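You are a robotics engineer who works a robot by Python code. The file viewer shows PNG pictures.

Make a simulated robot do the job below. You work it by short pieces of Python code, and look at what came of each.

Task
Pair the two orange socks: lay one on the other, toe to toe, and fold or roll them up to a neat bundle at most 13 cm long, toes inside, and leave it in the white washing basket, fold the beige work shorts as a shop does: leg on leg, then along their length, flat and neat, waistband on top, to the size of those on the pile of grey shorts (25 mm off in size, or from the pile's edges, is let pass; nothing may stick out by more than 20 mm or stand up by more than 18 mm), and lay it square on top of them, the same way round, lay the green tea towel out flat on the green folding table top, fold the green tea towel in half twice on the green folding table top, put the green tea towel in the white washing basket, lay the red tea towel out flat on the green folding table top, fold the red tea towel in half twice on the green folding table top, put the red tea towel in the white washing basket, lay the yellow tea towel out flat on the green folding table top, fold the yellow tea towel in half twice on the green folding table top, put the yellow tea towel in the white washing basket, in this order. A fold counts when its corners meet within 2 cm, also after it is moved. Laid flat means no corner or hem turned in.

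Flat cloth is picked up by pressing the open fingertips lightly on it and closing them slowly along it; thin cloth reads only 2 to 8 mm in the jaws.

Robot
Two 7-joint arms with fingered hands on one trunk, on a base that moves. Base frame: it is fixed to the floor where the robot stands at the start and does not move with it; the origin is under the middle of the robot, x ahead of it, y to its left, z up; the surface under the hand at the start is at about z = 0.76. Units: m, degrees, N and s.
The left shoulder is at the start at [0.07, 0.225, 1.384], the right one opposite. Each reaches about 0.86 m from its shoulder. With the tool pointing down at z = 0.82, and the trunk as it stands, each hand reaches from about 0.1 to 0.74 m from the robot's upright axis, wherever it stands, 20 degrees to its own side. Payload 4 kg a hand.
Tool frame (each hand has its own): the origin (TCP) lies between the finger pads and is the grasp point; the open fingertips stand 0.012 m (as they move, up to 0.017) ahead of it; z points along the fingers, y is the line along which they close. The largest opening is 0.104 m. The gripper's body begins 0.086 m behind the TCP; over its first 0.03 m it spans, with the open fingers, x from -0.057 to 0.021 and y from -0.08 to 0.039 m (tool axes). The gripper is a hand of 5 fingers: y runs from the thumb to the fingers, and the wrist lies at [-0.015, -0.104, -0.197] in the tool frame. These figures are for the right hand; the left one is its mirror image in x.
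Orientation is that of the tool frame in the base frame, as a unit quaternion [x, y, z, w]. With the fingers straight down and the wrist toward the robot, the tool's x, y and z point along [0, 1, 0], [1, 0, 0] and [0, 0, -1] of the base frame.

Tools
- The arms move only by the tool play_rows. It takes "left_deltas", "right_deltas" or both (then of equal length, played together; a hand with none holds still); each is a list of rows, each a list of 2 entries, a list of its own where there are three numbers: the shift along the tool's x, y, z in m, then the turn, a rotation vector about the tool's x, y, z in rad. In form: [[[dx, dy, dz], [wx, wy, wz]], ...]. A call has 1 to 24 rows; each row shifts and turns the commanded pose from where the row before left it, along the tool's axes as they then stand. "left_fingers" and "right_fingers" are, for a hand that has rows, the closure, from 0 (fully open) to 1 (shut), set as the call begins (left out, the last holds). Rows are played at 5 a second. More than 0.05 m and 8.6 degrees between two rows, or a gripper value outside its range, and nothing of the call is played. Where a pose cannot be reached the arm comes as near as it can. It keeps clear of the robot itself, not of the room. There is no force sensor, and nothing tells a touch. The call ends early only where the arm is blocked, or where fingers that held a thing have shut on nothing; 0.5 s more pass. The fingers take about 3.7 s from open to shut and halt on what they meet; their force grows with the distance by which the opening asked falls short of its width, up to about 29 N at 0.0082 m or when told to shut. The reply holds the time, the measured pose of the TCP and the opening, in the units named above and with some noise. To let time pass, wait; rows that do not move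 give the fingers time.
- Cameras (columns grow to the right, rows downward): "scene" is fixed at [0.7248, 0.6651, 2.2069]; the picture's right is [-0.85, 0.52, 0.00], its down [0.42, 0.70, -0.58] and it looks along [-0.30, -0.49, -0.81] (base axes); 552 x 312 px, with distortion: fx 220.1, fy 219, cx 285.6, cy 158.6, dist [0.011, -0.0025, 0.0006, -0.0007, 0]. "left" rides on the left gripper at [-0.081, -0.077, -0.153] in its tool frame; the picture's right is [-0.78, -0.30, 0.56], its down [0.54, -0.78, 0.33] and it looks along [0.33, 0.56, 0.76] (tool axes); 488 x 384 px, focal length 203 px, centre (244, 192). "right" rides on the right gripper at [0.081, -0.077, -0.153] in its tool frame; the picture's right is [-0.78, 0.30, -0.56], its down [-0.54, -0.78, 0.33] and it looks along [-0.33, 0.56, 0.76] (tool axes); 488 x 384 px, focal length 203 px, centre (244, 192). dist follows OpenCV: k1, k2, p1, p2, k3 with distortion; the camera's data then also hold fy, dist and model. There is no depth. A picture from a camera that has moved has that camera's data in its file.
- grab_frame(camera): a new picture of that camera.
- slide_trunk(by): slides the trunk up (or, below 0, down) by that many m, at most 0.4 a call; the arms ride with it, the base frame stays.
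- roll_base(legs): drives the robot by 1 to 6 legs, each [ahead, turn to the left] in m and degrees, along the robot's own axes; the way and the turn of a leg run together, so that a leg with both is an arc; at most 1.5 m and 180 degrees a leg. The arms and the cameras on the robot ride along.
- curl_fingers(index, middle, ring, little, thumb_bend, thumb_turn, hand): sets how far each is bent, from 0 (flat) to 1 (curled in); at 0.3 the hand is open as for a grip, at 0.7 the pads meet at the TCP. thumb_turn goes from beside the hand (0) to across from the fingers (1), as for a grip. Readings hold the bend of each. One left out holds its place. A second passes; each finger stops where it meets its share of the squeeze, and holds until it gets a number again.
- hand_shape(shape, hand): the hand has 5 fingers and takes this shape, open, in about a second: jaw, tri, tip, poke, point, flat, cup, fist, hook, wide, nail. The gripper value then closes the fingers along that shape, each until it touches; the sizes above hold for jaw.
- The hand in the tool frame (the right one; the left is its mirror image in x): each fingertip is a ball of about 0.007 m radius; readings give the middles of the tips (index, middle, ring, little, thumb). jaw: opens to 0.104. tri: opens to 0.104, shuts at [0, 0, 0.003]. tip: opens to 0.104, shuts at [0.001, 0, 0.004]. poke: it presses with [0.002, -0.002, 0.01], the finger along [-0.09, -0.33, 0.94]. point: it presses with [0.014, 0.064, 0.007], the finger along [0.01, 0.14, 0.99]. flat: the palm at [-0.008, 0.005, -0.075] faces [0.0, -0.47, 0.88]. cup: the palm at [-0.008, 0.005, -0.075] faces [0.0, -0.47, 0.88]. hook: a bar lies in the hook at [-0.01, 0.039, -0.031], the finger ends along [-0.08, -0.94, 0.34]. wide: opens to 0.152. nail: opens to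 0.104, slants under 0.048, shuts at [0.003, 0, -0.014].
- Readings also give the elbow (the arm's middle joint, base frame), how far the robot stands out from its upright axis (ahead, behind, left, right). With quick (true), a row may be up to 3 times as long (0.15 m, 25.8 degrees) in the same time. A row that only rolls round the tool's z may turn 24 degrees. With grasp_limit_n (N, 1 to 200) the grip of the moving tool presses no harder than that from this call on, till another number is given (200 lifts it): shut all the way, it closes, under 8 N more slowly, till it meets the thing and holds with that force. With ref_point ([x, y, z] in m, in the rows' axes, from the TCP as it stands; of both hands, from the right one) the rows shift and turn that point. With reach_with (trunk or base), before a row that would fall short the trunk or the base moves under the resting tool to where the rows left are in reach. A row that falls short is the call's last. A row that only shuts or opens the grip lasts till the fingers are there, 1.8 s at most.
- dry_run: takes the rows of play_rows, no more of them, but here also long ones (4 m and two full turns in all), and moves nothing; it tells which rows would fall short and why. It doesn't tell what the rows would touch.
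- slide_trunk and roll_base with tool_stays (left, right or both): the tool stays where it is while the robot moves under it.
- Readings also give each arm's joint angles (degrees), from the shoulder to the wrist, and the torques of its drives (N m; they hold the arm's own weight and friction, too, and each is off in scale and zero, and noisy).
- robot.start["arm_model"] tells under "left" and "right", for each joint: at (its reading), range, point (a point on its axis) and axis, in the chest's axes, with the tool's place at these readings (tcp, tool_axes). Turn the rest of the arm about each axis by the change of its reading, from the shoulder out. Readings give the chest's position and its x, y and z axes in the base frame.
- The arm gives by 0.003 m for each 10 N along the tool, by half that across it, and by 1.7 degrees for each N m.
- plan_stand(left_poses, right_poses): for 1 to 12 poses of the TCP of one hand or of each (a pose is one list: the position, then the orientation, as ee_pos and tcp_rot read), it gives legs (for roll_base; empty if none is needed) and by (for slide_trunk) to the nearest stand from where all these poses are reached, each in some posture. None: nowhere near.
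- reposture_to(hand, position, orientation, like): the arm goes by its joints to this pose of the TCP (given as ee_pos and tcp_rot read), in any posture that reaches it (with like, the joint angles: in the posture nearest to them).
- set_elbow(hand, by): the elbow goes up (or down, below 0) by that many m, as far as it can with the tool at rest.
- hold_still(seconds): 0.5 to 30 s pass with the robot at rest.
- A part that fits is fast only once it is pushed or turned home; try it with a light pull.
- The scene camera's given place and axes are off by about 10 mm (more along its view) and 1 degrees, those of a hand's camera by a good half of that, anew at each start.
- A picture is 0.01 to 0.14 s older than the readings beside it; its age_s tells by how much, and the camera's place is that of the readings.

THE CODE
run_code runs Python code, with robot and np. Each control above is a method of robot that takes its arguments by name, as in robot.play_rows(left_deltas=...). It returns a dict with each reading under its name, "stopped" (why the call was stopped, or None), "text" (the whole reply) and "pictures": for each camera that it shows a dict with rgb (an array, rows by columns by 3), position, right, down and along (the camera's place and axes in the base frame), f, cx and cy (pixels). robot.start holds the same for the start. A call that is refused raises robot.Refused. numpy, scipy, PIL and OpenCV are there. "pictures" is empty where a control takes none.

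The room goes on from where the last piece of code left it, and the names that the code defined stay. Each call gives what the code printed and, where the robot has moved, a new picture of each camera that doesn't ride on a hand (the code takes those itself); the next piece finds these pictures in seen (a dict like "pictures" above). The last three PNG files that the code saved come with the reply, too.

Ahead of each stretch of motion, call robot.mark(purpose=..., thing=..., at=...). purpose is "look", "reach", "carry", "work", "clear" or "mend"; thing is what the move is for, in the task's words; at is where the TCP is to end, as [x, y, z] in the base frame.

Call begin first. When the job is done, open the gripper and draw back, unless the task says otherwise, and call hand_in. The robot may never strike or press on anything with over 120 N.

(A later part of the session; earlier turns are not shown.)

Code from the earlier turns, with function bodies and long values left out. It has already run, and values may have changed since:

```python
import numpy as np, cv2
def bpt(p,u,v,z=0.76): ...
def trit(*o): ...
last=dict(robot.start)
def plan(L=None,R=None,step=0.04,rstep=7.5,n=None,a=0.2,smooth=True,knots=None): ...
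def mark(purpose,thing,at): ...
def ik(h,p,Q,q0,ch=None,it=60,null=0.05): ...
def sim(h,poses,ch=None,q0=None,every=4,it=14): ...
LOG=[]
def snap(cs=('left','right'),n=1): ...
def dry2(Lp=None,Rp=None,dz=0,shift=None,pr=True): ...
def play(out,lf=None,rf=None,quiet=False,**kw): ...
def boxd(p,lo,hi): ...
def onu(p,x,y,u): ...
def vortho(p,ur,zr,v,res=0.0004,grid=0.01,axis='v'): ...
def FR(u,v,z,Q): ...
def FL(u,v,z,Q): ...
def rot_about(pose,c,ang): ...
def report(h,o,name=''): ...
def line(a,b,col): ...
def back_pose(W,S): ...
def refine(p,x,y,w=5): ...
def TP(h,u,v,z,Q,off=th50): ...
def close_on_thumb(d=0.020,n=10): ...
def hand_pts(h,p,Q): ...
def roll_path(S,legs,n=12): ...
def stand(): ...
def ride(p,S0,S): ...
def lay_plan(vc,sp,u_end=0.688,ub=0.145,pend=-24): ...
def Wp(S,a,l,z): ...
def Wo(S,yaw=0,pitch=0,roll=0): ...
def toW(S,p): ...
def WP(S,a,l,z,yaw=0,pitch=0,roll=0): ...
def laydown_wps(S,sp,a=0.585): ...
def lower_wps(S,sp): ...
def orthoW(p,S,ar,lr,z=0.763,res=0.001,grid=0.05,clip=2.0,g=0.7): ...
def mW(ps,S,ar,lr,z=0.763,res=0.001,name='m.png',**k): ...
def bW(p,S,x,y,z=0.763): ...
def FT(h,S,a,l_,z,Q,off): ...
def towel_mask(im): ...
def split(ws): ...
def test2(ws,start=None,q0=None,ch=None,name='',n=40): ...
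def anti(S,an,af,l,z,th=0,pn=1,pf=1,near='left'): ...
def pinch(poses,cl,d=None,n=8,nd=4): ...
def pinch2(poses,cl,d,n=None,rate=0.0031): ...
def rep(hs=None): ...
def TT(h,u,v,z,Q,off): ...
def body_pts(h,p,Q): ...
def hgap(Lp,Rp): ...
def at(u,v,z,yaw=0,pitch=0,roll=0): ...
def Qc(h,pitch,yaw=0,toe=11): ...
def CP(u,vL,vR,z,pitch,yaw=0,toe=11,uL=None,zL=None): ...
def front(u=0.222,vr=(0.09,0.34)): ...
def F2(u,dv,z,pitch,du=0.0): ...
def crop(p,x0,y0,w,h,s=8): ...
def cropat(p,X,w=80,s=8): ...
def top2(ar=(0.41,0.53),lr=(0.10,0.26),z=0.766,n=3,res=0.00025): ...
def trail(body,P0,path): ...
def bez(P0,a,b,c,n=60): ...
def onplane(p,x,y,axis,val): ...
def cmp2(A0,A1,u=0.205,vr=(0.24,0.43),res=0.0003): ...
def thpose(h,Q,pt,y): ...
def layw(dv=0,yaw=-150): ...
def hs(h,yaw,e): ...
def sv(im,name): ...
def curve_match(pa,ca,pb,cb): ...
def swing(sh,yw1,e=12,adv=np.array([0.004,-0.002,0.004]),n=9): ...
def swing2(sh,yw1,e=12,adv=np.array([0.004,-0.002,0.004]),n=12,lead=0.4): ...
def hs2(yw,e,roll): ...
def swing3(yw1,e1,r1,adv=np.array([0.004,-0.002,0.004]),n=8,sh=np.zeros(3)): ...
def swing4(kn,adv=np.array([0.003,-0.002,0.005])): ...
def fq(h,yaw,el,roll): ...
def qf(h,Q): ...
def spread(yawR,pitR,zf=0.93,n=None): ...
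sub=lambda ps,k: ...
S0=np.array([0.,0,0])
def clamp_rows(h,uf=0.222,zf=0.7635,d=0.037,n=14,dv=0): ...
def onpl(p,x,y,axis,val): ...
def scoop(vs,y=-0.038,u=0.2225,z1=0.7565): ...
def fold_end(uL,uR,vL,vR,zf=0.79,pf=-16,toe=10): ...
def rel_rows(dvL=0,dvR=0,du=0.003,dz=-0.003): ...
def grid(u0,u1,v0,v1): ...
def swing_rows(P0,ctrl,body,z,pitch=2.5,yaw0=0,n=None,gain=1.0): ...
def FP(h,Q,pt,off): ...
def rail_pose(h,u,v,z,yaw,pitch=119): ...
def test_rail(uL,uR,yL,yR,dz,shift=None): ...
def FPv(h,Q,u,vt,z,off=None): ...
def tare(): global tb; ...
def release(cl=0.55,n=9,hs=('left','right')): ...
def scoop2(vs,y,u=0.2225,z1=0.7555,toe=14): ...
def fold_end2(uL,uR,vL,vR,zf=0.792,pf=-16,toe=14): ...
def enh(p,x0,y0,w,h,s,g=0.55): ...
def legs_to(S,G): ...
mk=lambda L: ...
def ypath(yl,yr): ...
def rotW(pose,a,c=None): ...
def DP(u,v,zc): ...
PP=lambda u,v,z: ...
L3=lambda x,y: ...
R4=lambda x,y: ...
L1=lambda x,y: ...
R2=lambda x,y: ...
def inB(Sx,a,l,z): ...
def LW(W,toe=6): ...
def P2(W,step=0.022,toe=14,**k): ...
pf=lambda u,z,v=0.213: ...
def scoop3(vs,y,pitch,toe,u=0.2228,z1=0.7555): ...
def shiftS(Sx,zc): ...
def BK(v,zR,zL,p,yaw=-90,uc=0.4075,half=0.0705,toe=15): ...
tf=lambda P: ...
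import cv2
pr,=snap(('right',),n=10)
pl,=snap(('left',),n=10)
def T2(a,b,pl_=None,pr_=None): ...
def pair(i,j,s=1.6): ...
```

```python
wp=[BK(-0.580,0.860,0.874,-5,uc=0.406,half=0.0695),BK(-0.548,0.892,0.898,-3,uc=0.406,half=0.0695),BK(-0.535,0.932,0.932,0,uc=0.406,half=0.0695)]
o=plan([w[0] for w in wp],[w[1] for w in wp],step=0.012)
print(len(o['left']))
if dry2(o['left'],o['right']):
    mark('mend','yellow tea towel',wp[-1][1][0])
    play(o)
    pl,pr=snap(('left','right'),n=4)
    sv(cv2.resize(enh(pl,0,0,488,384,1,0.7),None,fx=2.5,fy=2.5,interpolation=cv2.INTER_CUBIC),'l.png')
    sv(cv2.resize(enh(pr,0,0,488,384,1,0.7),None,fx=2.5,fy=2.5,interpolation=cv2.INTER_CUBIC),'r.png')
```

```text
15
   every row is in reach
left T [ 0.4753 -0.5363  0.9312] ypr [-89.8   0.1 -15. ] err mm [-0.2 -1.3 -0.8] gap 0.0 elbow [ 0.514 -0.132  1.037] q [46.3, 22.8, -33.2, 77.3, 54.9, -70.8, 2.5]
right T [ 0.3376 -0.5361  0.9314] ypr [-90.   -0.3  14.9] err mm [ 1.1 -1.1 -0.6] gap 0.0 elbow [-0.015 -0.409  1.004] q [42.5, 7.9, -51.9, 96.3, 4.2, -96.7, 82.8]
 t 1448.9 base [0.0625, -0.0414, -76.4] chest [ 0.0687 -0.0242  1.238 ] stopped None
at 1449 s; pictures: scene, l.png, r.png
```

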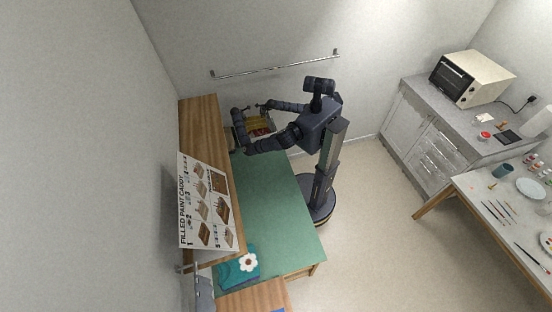

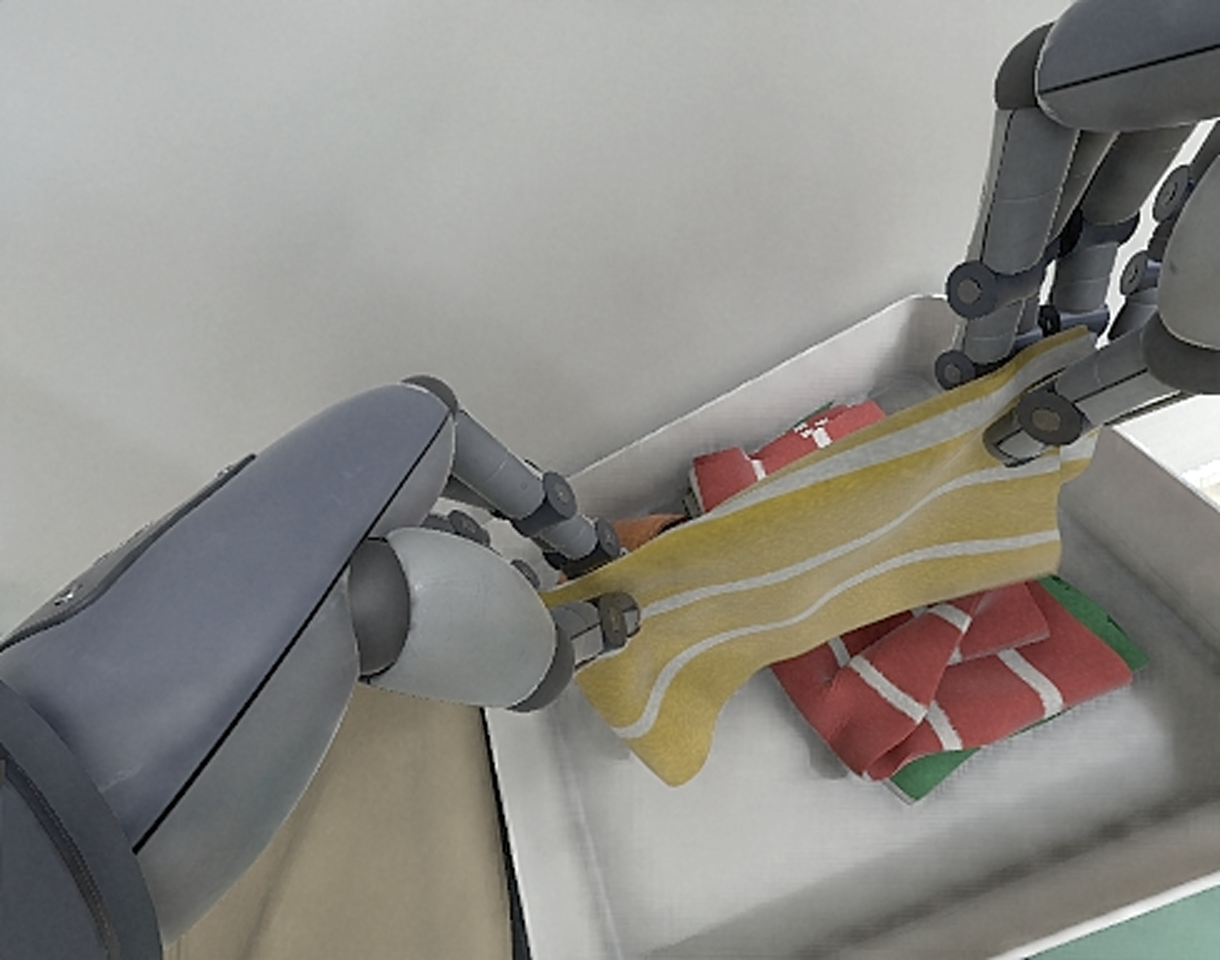

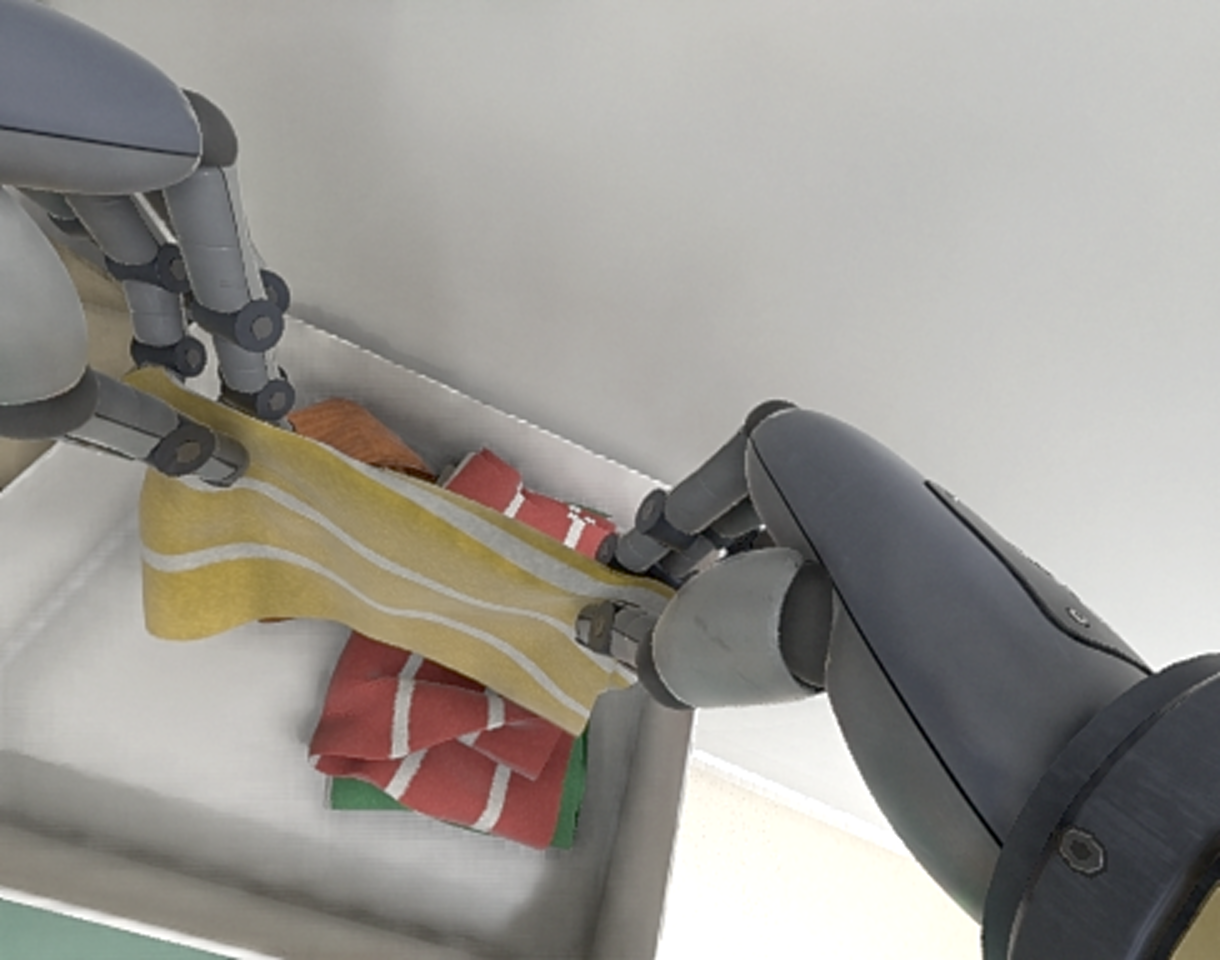

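```python
pl,pr=snap(('left','right'),n=10)
sv(crop(pl,300,215,170,115,s=8),'a.png')
sv(crop(pr,115,240,130,110,s=9),'b.png')
mW([pl,pr],S0,(0.25,0.50),(-0.68,-0.42),z=0.78,res=0.0004)
print(pl['id'],pr['id'])
```

```text
1023 1024
at 1450 s; pictures: a.png, b.png, m.png
```

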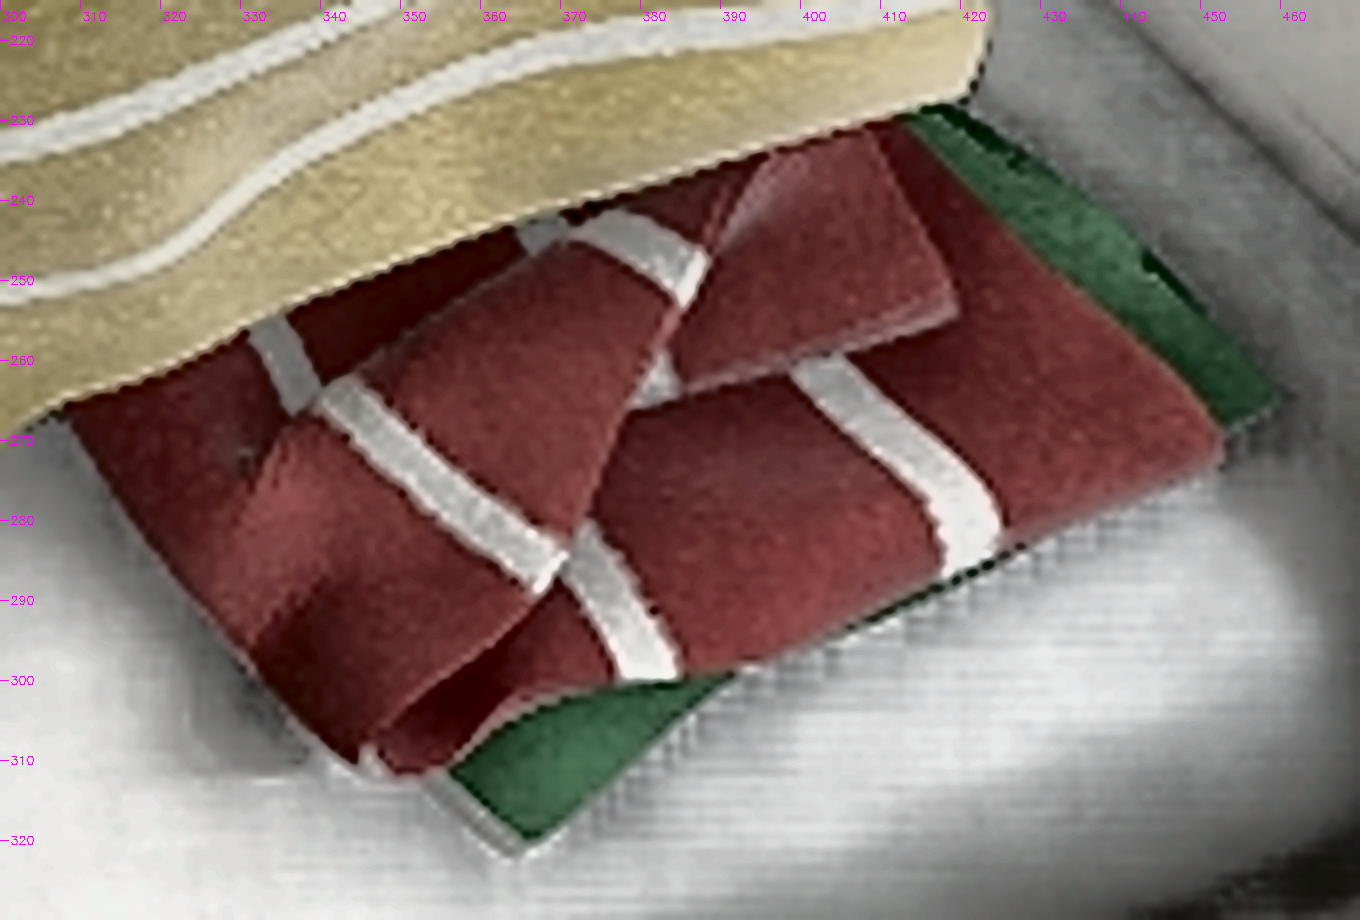

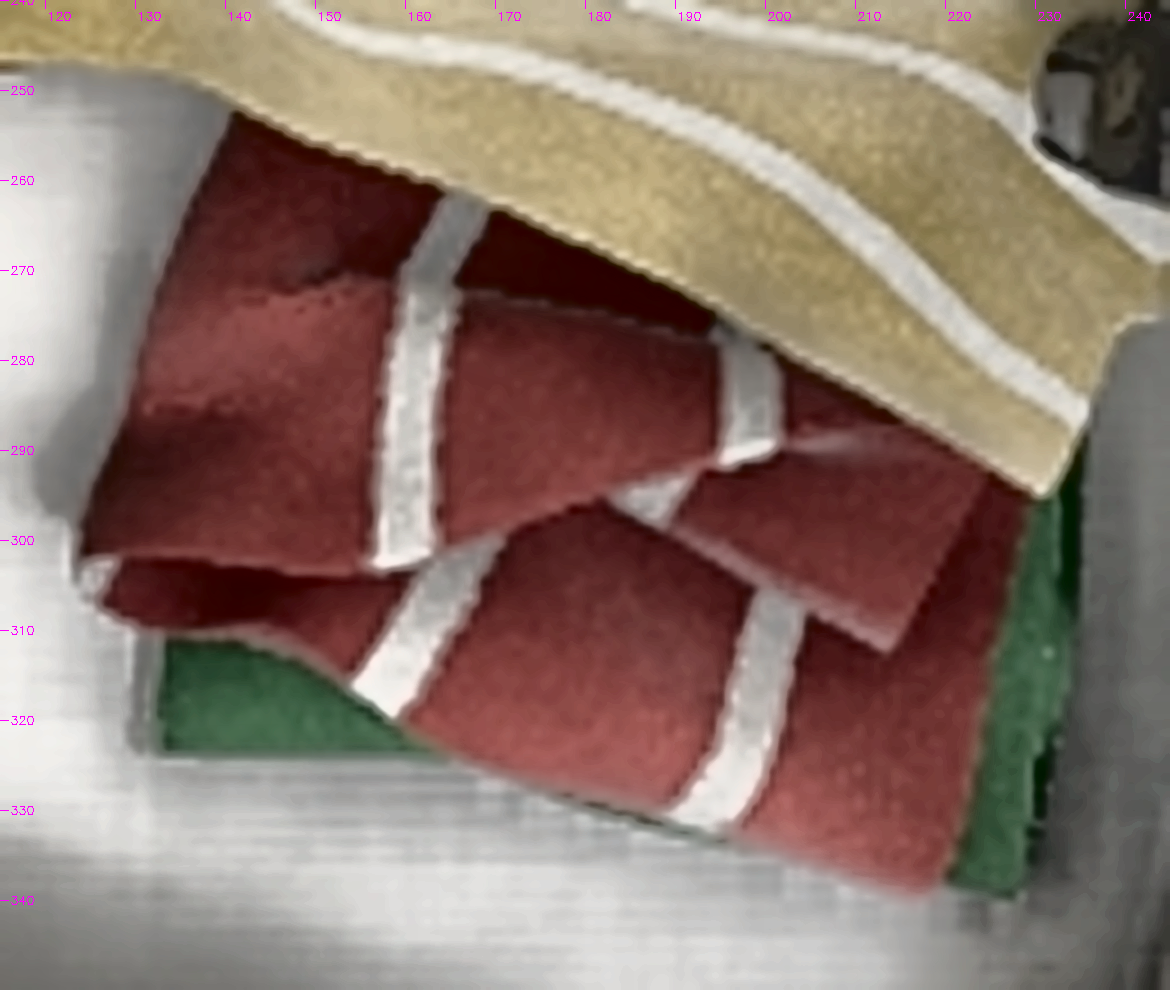

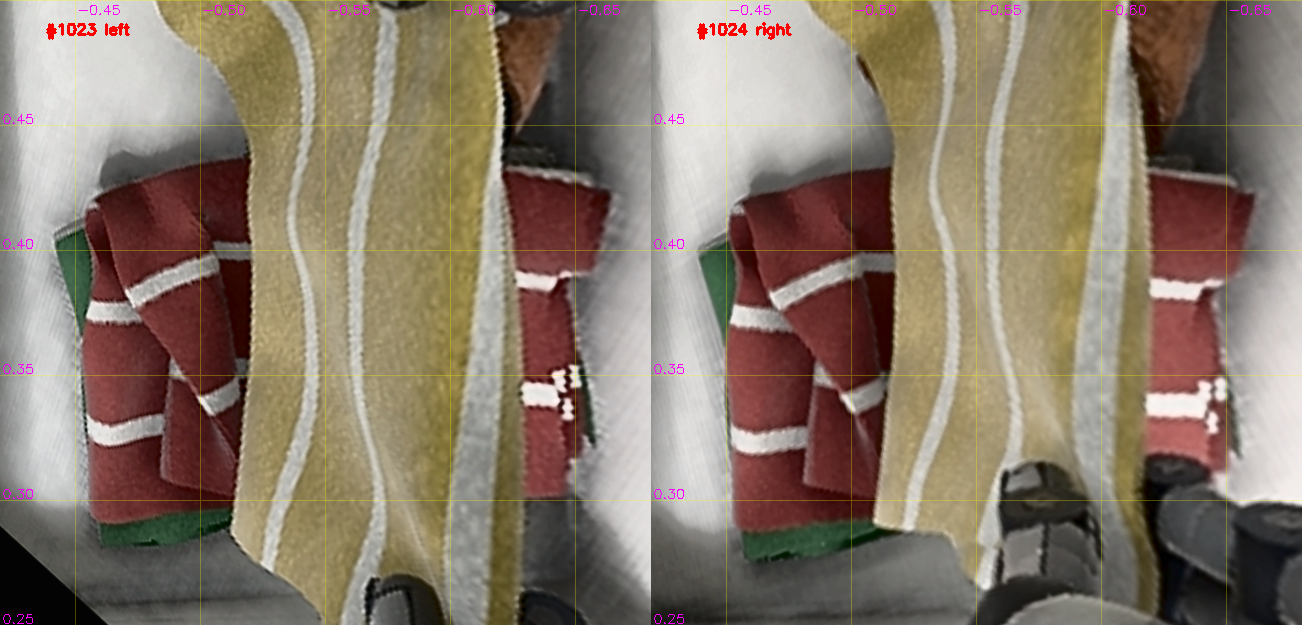

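```python
mW([LOG[1011],LOG[1010]],S0,(0.22,0.62),(-0.70,-0.36),z=0.836,res=0.0006,name='a.png')
mW([LOG[1011],LOG[1010]],S0,(0.22,0.62),(-0.70,-0.36),z=0.766,res=0.0006,name='b.png')
for name,a,b in [('fold1 right end',(419.5,253.5),(213.5,312)),('edge stripe1',(386.5,250),(198,290.5)),('edge stripe2',(369,286.5),(159.5,302)),('ridge stripe2',(342,263.5),(162.5,272.5)),('ridge stripe1',(374,242),(198,278.5)),('lower tail',(452.5,271),(219,338.5)),('roll end',(346,310),(125,304))]:
    print(name,T2(a,b))
# yellow hanging
for name,a,b in [('y corner',(421,227),(231,295)),('y left low',(272,313),(68,255))]:
    print(name,T2(a,b))
```

```text
fold1 right end (array([ 0.3061, -0.4835,  0.7731]), array([0.002, 0.002]))
edge stripe1 (array([ 0.3394, -0.4996,  0.7846]), array([0.0017, 0.0017]))
edge stripe2 (array([ 0.38  , -0.4707,  0.7772]), array([0.0013, 0.0013]))
ridge stripe2 (array([ 0.3945, -0.5047,  0.7779]), array([0.002, 0.002]))
ridge stripe1 (array([ 0.3457, -0.5139,  0.7828]), array([0.0017, 0.0017]))
lower tail (array([ 0.2821, -0.4559,  0.756 ]), array([0.0011, 0.0011]))
roll end (array([ 0.4178, -0.4559,  0.7731]), array([0.0017, 0.0017]))
y corner (array([ 0.2967, -0.5075,  0.8008]), array([0.0011, 0.0011]))
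y left low (array([ 0.5045, -0.4811,  0.7885]), array([0.0009, 0.0009]))
at 1450 s; pictures: a.png, b.png
```

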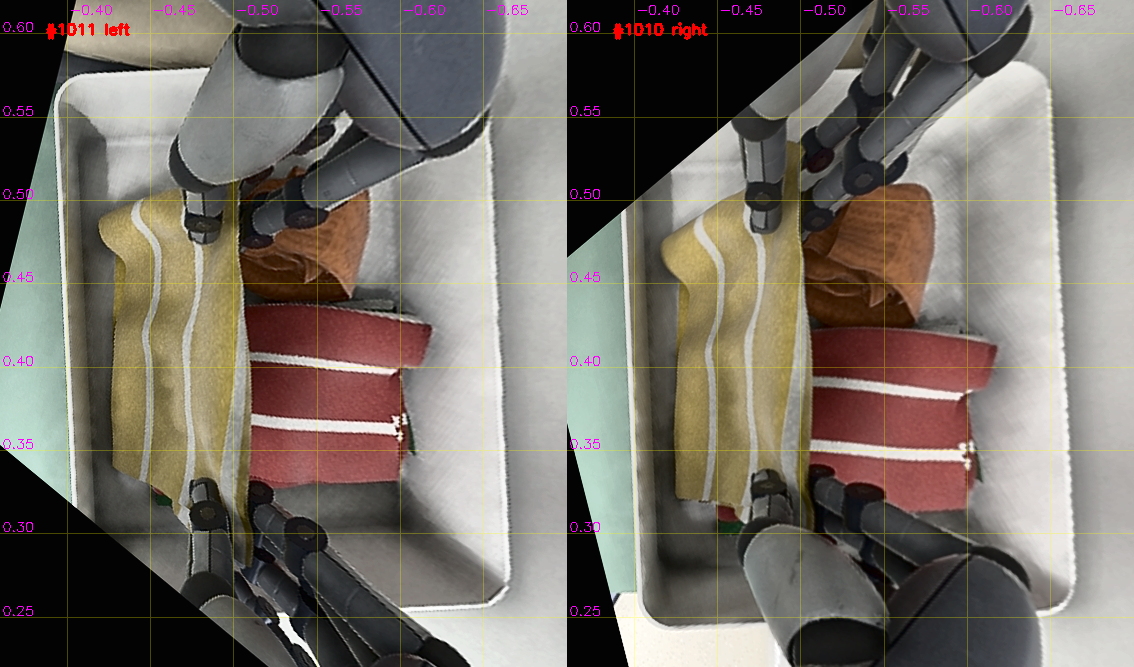

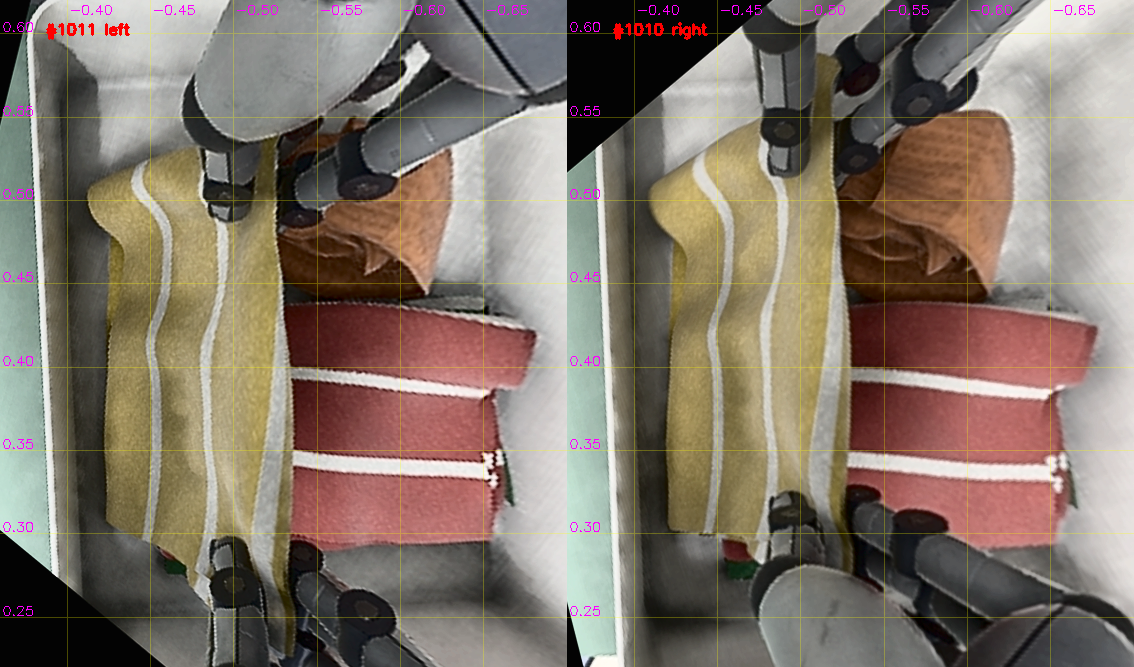

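```python
def BY(v,z,p,uc=0.45,zL=None): return BK(v,z,z if zL is None else zL,p,uc=uc,half=0.0695)
wp1=[BY(-0.47,0.962,4,0.42),BY(-0.385,0.966,8,0.44),BY(-0.357,0.94,8,0.45),BY(-0.367,0.905,6)]
wp2=[BY(-0.40,0.886,2),BY(-0.44,0.866,-3),BY(-0.475,0.850,-6)]
o=plan([w[0] for w in wp1+wp2],[w[1] for w in wp1+wp2],step=0.016)
print(len(o['left']))
dry2(o['left'],o['right'])
sim('left',o['left'],every=3); sim('right',o['right'],every=3)
```

```text
32
   every row is in reach
0 [ 0.48 -0.53  0.93] [-90.   0. -15.] err 0.000 [ 47.  24. -34.  78.  56. -70.   3.] elb [ 0.52 -0.13  1.04] wr [ 0.54 -0.43  1.12]
3 [ 0.48 -0.52  0.94] [-90.   1. -15.] err 0.000 [ 47.  28. -37.  82.  59. -69.   5.] elb [ 0.53 -0.11  1.05] wr [ 0.54 -0.41  1.13]
6 [ 0.49 -0.49  0.96] [-90.   3. -15.] err 0.000 [ 44.  35. -37.  91.  62. -68.   8.] elb [ 0.56 -0.08  1.05] wr [ 0.55 -0.37  1.14]
9 [ 0.49 -0.45  0.96] [-90.   5. -15.] err 0.000 [ 40.  43. -36.  99.  66. -64.  10.] elb [ 0.57 -0.03  1.06] wr [ 0.56 -0.33  1.14]
12 [ 0.5  -0.41  0.97] [-90.   7. -15.] err 0.000 [ 33.  52. -33. 107.  70. -59.   9.] elb [0.59 0.02 1.07] wr [ 0.57 -0.28  1.14]
15 [ 0.52 -0.37  0.96] [-90.   8. -15.] err 0.000 [ 26.  60. -30. 111.  75. -53.   7.] elb [0.59 0.07 1.09] wr [ 0.58 -0.24  1.13]
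18 [ 0.52 -0.36  0.92] [-90.   7. -15.] err 0.000 [ 23.  59. -31. 108.  74. -49.   3.] elb [0.59 0.08 1.08] wr [ 0.58 -0.23  1.09]
21 [ 0.52 -0.39  0.89] [-90.   3. -15.] err 0.000 [ 29.  52. -36. 100.  71. -53.   3.] elb [0.58 0.04 1.06] wr [ 0.58 -0.27  1.07]
24 [ 0.52 -0.43  0.87] [-90.  -1. -15.] err 0.000 [ 36.  44. -41.  90.  69. -59.   2.] elb [ 0.57 -0.02  1.05] wr [ 0.58 -0.33  1.06]
27 [ 0.52 -0.46  0.86] [-90.  -5. -15.] err 0.000 [ 42.  38. -45.  80.  68. -61.   0.] elb [ 0.56 -0.06  1.05] wr [ 0.58 -0.37  1.05]
30 [ 0.52 -0.47  0.85] [-90.  -6. -15.] err 0.000 [ 45.  35. -47.  75.  68. -61.  -1.] elb [ 0.55 -0.08  1.05] wr [ 0.58 -0.39  1.05]
31 [ 0.52 -0.48  0.85] [-90.  -6. -15.] err 0.000 [ 45.  35. -47.  74.  68. -61.  -1.] elb [ 0.55 -0.08  1.05] wr [ 0.58 -0.39  1.05]
0 [ 0.34 -0.53  0.93] [-90.   0.  15.] err 0.000 [ 43.   8. -53.  97.   5. -97.  84.] elb [-0.02 -0.41  1.01] wr [ 0.27 -0.43  1.12]
3 [ 0.34 -0.52  0.94] [-90.   1.  15.] err 0.000 [ 45.   9. -56.  99.   5. -99.  87.] elb [-0.01 -0.42  1.01] wr [ 0.27 -0.41  1.13]
6 [ 0.35 -0.49  0.96] [-90.   3.  15.] err 0.000 [  47.    7.  -61.  103.    5. -105.   91.] elb [-0.   -0.42  1.02] wr [ 0.28 -0.37  1.14]
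9 [ 0.36 -0.45  0.96] [-90.   5.  15.] err 0.000 [  47.    4.  -66.  105.    2. -110.   95.] elb [ 0.02 -0.41  1.02] wr [ 0.29 -0.33  1.14]
12 [ 0.36 -0.41  0.97] [-90.   7.  15.] err 0.013 [  45.   -1.  -69.  106.   -4. -113.   96.] elb [ 0.04 -0.39  1.01] wr [ 0.3  -0.28  1.14]
13 [ 0.37 -0.39  0.97] [-90.   8.  15.] err 0.023 [  43.   -4.  -69.  106.   -8. -113.   95.] elb [ 0.05 -0.37  1.  ] wr [ 0.3  -0.26  1.14]
14 [ 0.37 -0.38  0.97] [-90.   8.  15.] err 0.025 [  39.   -6.  -68.  105.  -14. -113.   91.] elb [ 0.05 -0.35  0.99] wr [ 0.31 -0.25  1.14]
15 [ 0.38 -0.37  0.96] [-90.   8.  15.] err 0.012 [  34.   -9.  -66.  104.  -20. -113.   88.] elb [ 0.05 -0.32  0.98] wr [ 0.31 -0.24  1.13]
18 [ 0.38 -0.36  0.92] [-90.   7.  15.] err 0.000 [  24.  -12.  -62.  101.  -30. -106.   83.] elb [ 0.04 -0.27  0.95] wr [ 0.31 -0.23  1.09]
21 [ 0.38 -0.39  0.89] [-90.   3.  15.] err 0.000 [ 22. -11. -56.  98. -27. -99.  81.] elb [ 0.03 -0.27  0.94] wr [ 0.31 -0.27  1.07]
24 [ 0.38 -0.43  0.87] [-90.  -1.  15.] err 0.000 [ 25.  -8. -51.  93. -18. -95.  81.] elb [ 0.03 -0.3   0.95] wr [ 0.31 -0.33  1.06]
27 [ 0.38 -0.46  0.86] [-90.  -5.  15.] err 0.000 [ 30.  -4. -50.  89.  -9. -92.  83.] elb [ 0.02 -0.33  0.96] wr [ 0.31 -0.37  1.05]
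30 [ 0.38 -0.47  0.85] [-90.  -6.  15.] err 0.000 [ 34.  -2. -52.  86.  -3. -90.  85.] elb [ 0.02 -0.35  0.97] wr [ 0.31 -0.39  1.05]
31 [ 0.38 -0.48  0.85] [-90.  -6.  15.] err 0.000 [ 35.  -1. -53.  86.  -2. -90.  86.] elb [ 0.02 -0.35  0.97] wr [ 0.31 -0.39  1.05]
at 1450 s; pictures: scene
```

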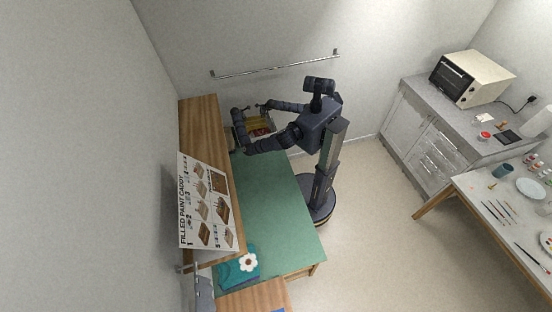

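```python
wp1=[BY(-0.47,0.958,7,0.41),BY(-0.39,0.962,13,0.415),BY(-0.358,0.938,12,0.425),BY(-0.367,0.905,7,0.44)]
wp2=[BY(-0.40,0.886,2,0.449),BY(-0.44,0.866,-3),BY(-0.475,0.850,-6)]
o=plan([w[0] for w in wp1+wp2],[w[1] for w in wp1+wp2],step=0.016)
print(len(o['left']))
dry2(o['left'],o['right'])
def skel(h,poses):
    q=last[h+'_joint angles']; out=[]
    for p,Q in poses:
        q,err,pts=ik(h,p,Q,q,None,it=14,null=0.15); out.append((err,pts[3].copy(),pts[5].copy(),q.copy()))
    return out
sk=skel('left',o['left'])
for i,(e,el,wr,q) in enumerate(sk):
    if i%2==0: print(i,round(e,4),el.round(3),wr.round(3), 'd shelf edge', round(min(np.hypot(0.635-x[0],max(0,1.145-x[2])) for x in (el,wr)),3))
print([round(s[0],3) for s in skel('right',o['right'])])
```

```text
33
   every row is in reach
0 0.0 [ 0.518 -0.13   1.04 ] [ 0.541 -0.429  1.119] d shelf edge 0.098
2 0.0 [ 0.527 -0.119  1.042] [ 0.541 -0.419  1.122] d shelf edge 0.096
4 0.0 [ 0.539 -0.1    1.043] [ 0.542 -0.4    1.126] d shelf edge 0.094
6 0.0 [ 0.552 -0.072  1.044] [ 0.544 -0.37   1.131] d shelf edge 0.092
8 0.0 [ 0.562 -0.038  1.045] [ 0.545 -0.337  1.13 ] d shelf edge 0.091
10 0.0 [ 0.57  -0.004  1.049] [ 0.547 -0.304  1.127] d shelf edge 0.09
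12 0.0 [0.576 0.031 1.057] [ 0.548 -0.271  1.124] d shelf edge 0.089
14 0.0 [0.581 0.063 1.068] [ 0.551 -0.242  1.12 ] d shelf edge 0.088
16 0.0 [0.582 0.089 1.08 ] [ 0.557 -0.219  1.105] d shelf edge 0.083
18 0.0 [0.581 0.084 1.075] [ 0.567 -0.226  1.089] d shelf edge 0.088
20 0.0 [0.578 0.064 1.065] [ 0.577 -0.246  1.075] d shelf edge 0.091
22 0.0 [0.575 0.029 1.054] [ 0.583 -0.281  1.07 ] d shelf edge 0.091
24 0.0 [ 0.57  -0.005  1.048] [ 0.585 -0.315  1.064] d shelf edge 0.096
26 0.0 [ 0.563 -0.038  1.047] [ 0.585 -0.348  1.057] d shelf edge 0.101
28 0.0 [ 0.557 -0.062  1.047] [ 0.585 -0.372  1.051] d shelf edge 0.106
30 0.0 [ 0.554 -0.077  1.049] [ 0.585 -0.386  1.048] d shelf edge 0.109
32 0.0 [ 0.553 -0.082  1.051] [ 0.585 -0.391  1.047] d shelf edge 0.11
[np.float64(0.0), np.float64(0.0), np.float64(0.0), np.float64(0.0), np.float64(0.0), np.float64(0.0), np.float64(0.0), np.float64(0.0), np.float64(0.0), np.float64(0.0), np.float64(0.0), np.float64(0.0), np.float64(0.0), np.float64(0.0), np.float64(0.0), np.float64(0.0), np.float64(0.0), np.float64(0.0), np.float64(0.0), np.float64(0.0), np.float64(0.0), np.float64(0.0), np.float64(0.0), np.float64(0.0), np.float64(0.0), np.float64(0.0), np.float64(0.0), np.float64(0.0), np.float64(0.0), np.float64(0.0), np.float64(0.0), np.float64(0.0), np.float64(0.0)]
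at 1450 s; pictures: scene
```

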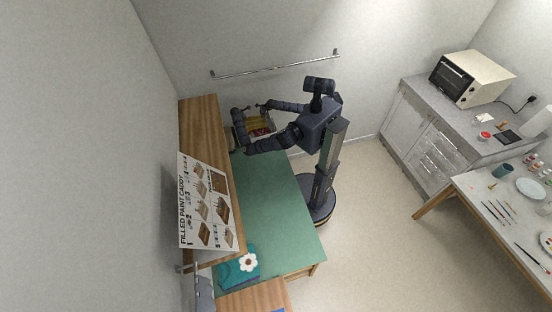

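```python
wp1=[BY(-0.47,0.964,8,0.41),BY(-0.395,0.974,15,0.412),BY(-0.358,0.962,16,0.42),BY(-0.357,0.925,10,0.432)]
o=plan([w[0] for w in wp1],[w[1] for w in wp1],step=0.018)
print(len(o['left']), max(s[0] for s in skel('right',o['right'])), min(min(np.hypot(0.635-x[0],max(0,1.145-x[2])) for x in s[1:3]) for s in skel('left',o['left'])))
if dry2(o['left'],o['right']):
    mark('mend','yellow tea towel',wp1[-1][1][0])
    play(o)
    pl,pr=snap(('left','right'),n=6)
    sv(cv2.resize(enh(pl,0,0,488,384,1,0.7),None,fx=2.5,fy=2.5,interpolation=cv2.INTER_CUBIC),'l.png')
    sv(cv2.resize(enh(pr,0,0,488,384,1,0.7),None,fx=2.5,fy=2.5,interpolation=cv2.INTER_CUBIC),'r.png')
    mW([pl,pr],S0,(0.25,0.58),(-0.68,-0.40),z=0.78,res=0.0005)
```

```text
20 0.00038452677642703925 0.08436685429978638
   every row is in reach
left T [ 0.5019 -0.3583  0.9244] ypr [-90.   10.  -15.3] err mm [ 0.4 -1.3 -0.6] gap 0.0 elbow [0.546 0.08  1.027] q [11.3, 49.2, -14.7, 112.1, 67.6, -57.1, 0.1]
right T [ 0.3637 -0.3584  0.9247] ypr [-90.1  10.1  15. ] err mm [ 1.2 -1.4 -0.3] gap 0.0 elbow [ 0.033 -0.327  0.967] q [32.6, -5.6, -72.2, 104.5, -21.2, -112.6, 93.4]
 t 1454.8 base [0.0625, -0.0413, -76.4] chest [ 0.0686 -0.0241  1.2387] stopped None
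at 1455 s; pictures: scene, l.png, r.png, m.png
```

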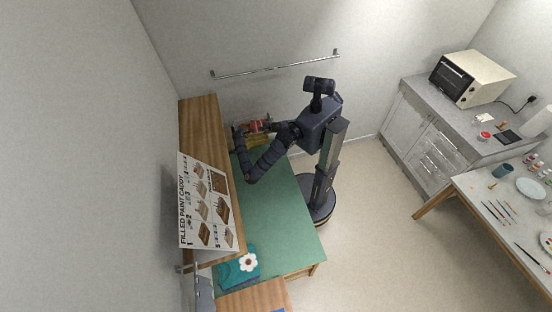

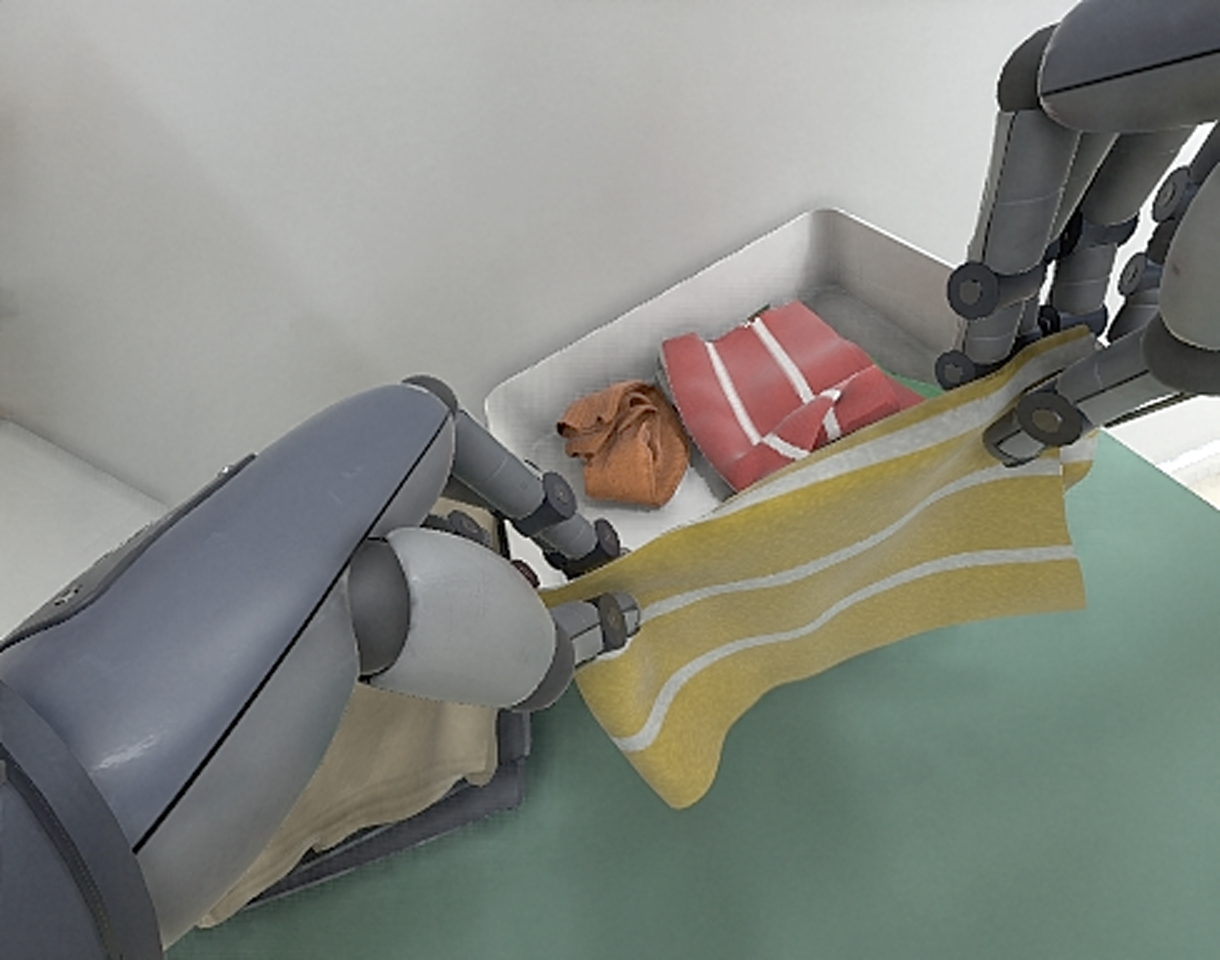

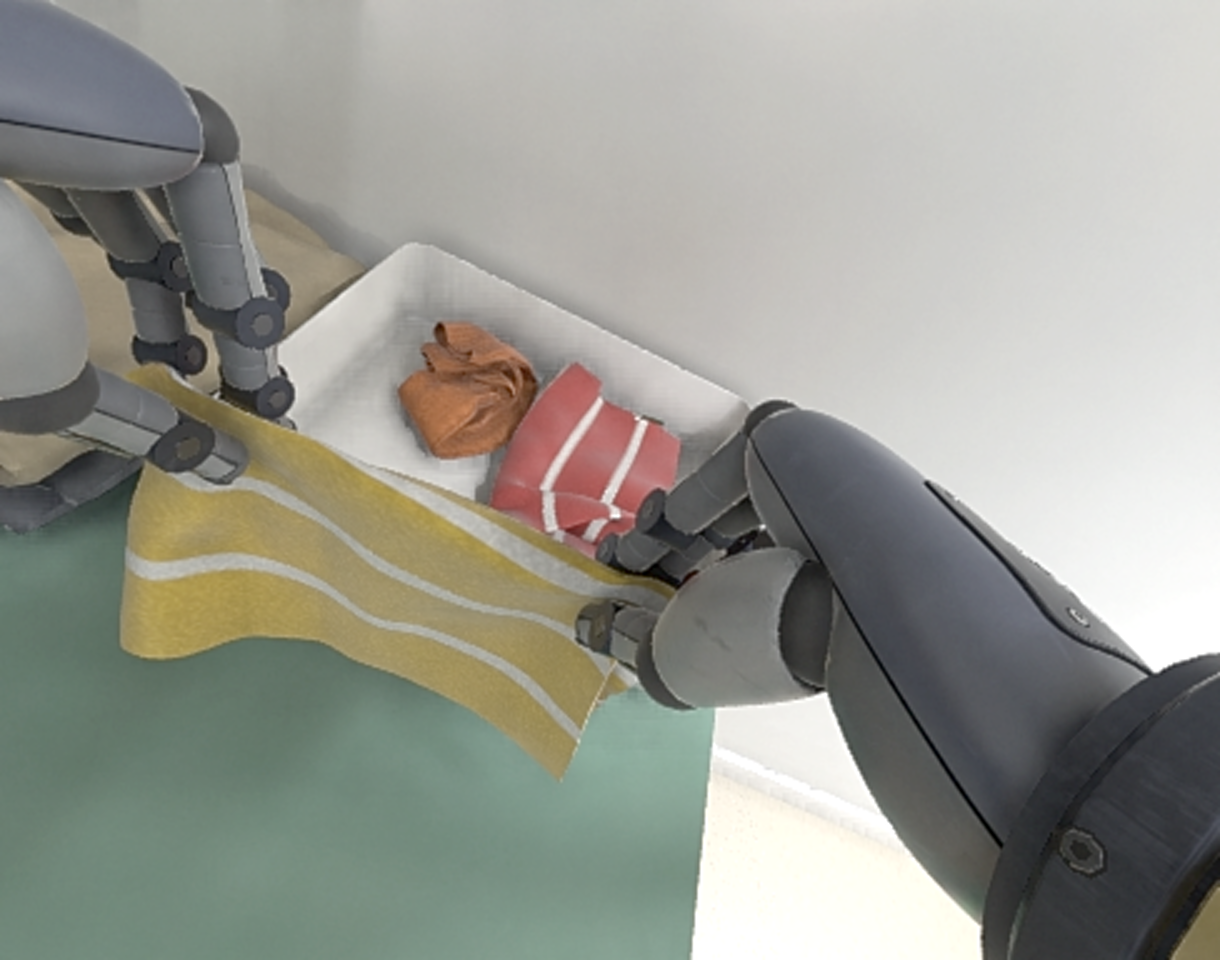

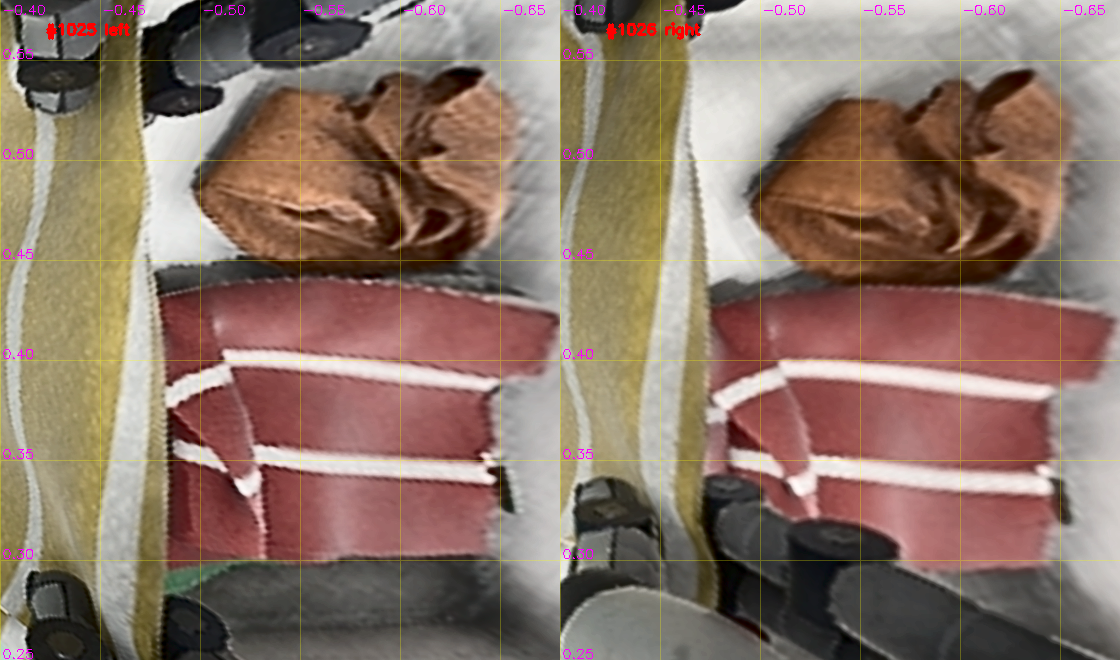

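```python
pl,pr=snap(('left','right'),n=12)
a=np.hstack([crop(LOG[1009],200,135,70,65,s=9),crop(pl,215,140,70,65,s=9)])
b=np.hstack([crop(LOG[1008],150,95,70,70,s=9),crop(pr,153,120,70,70,s=9)])
sv(a,'a.png'); sv(b,'b.png')
sv(np.hstack([crop(LOG[1011],195,150,90,80,s=7),crop(LOG[1010],100,100,100,80,s=7)]),'c.png')
print(pl['id'],pr['id'])
```

```text
1027 1028
at 1455 s; pictures: a.png, b.png, c.png
```

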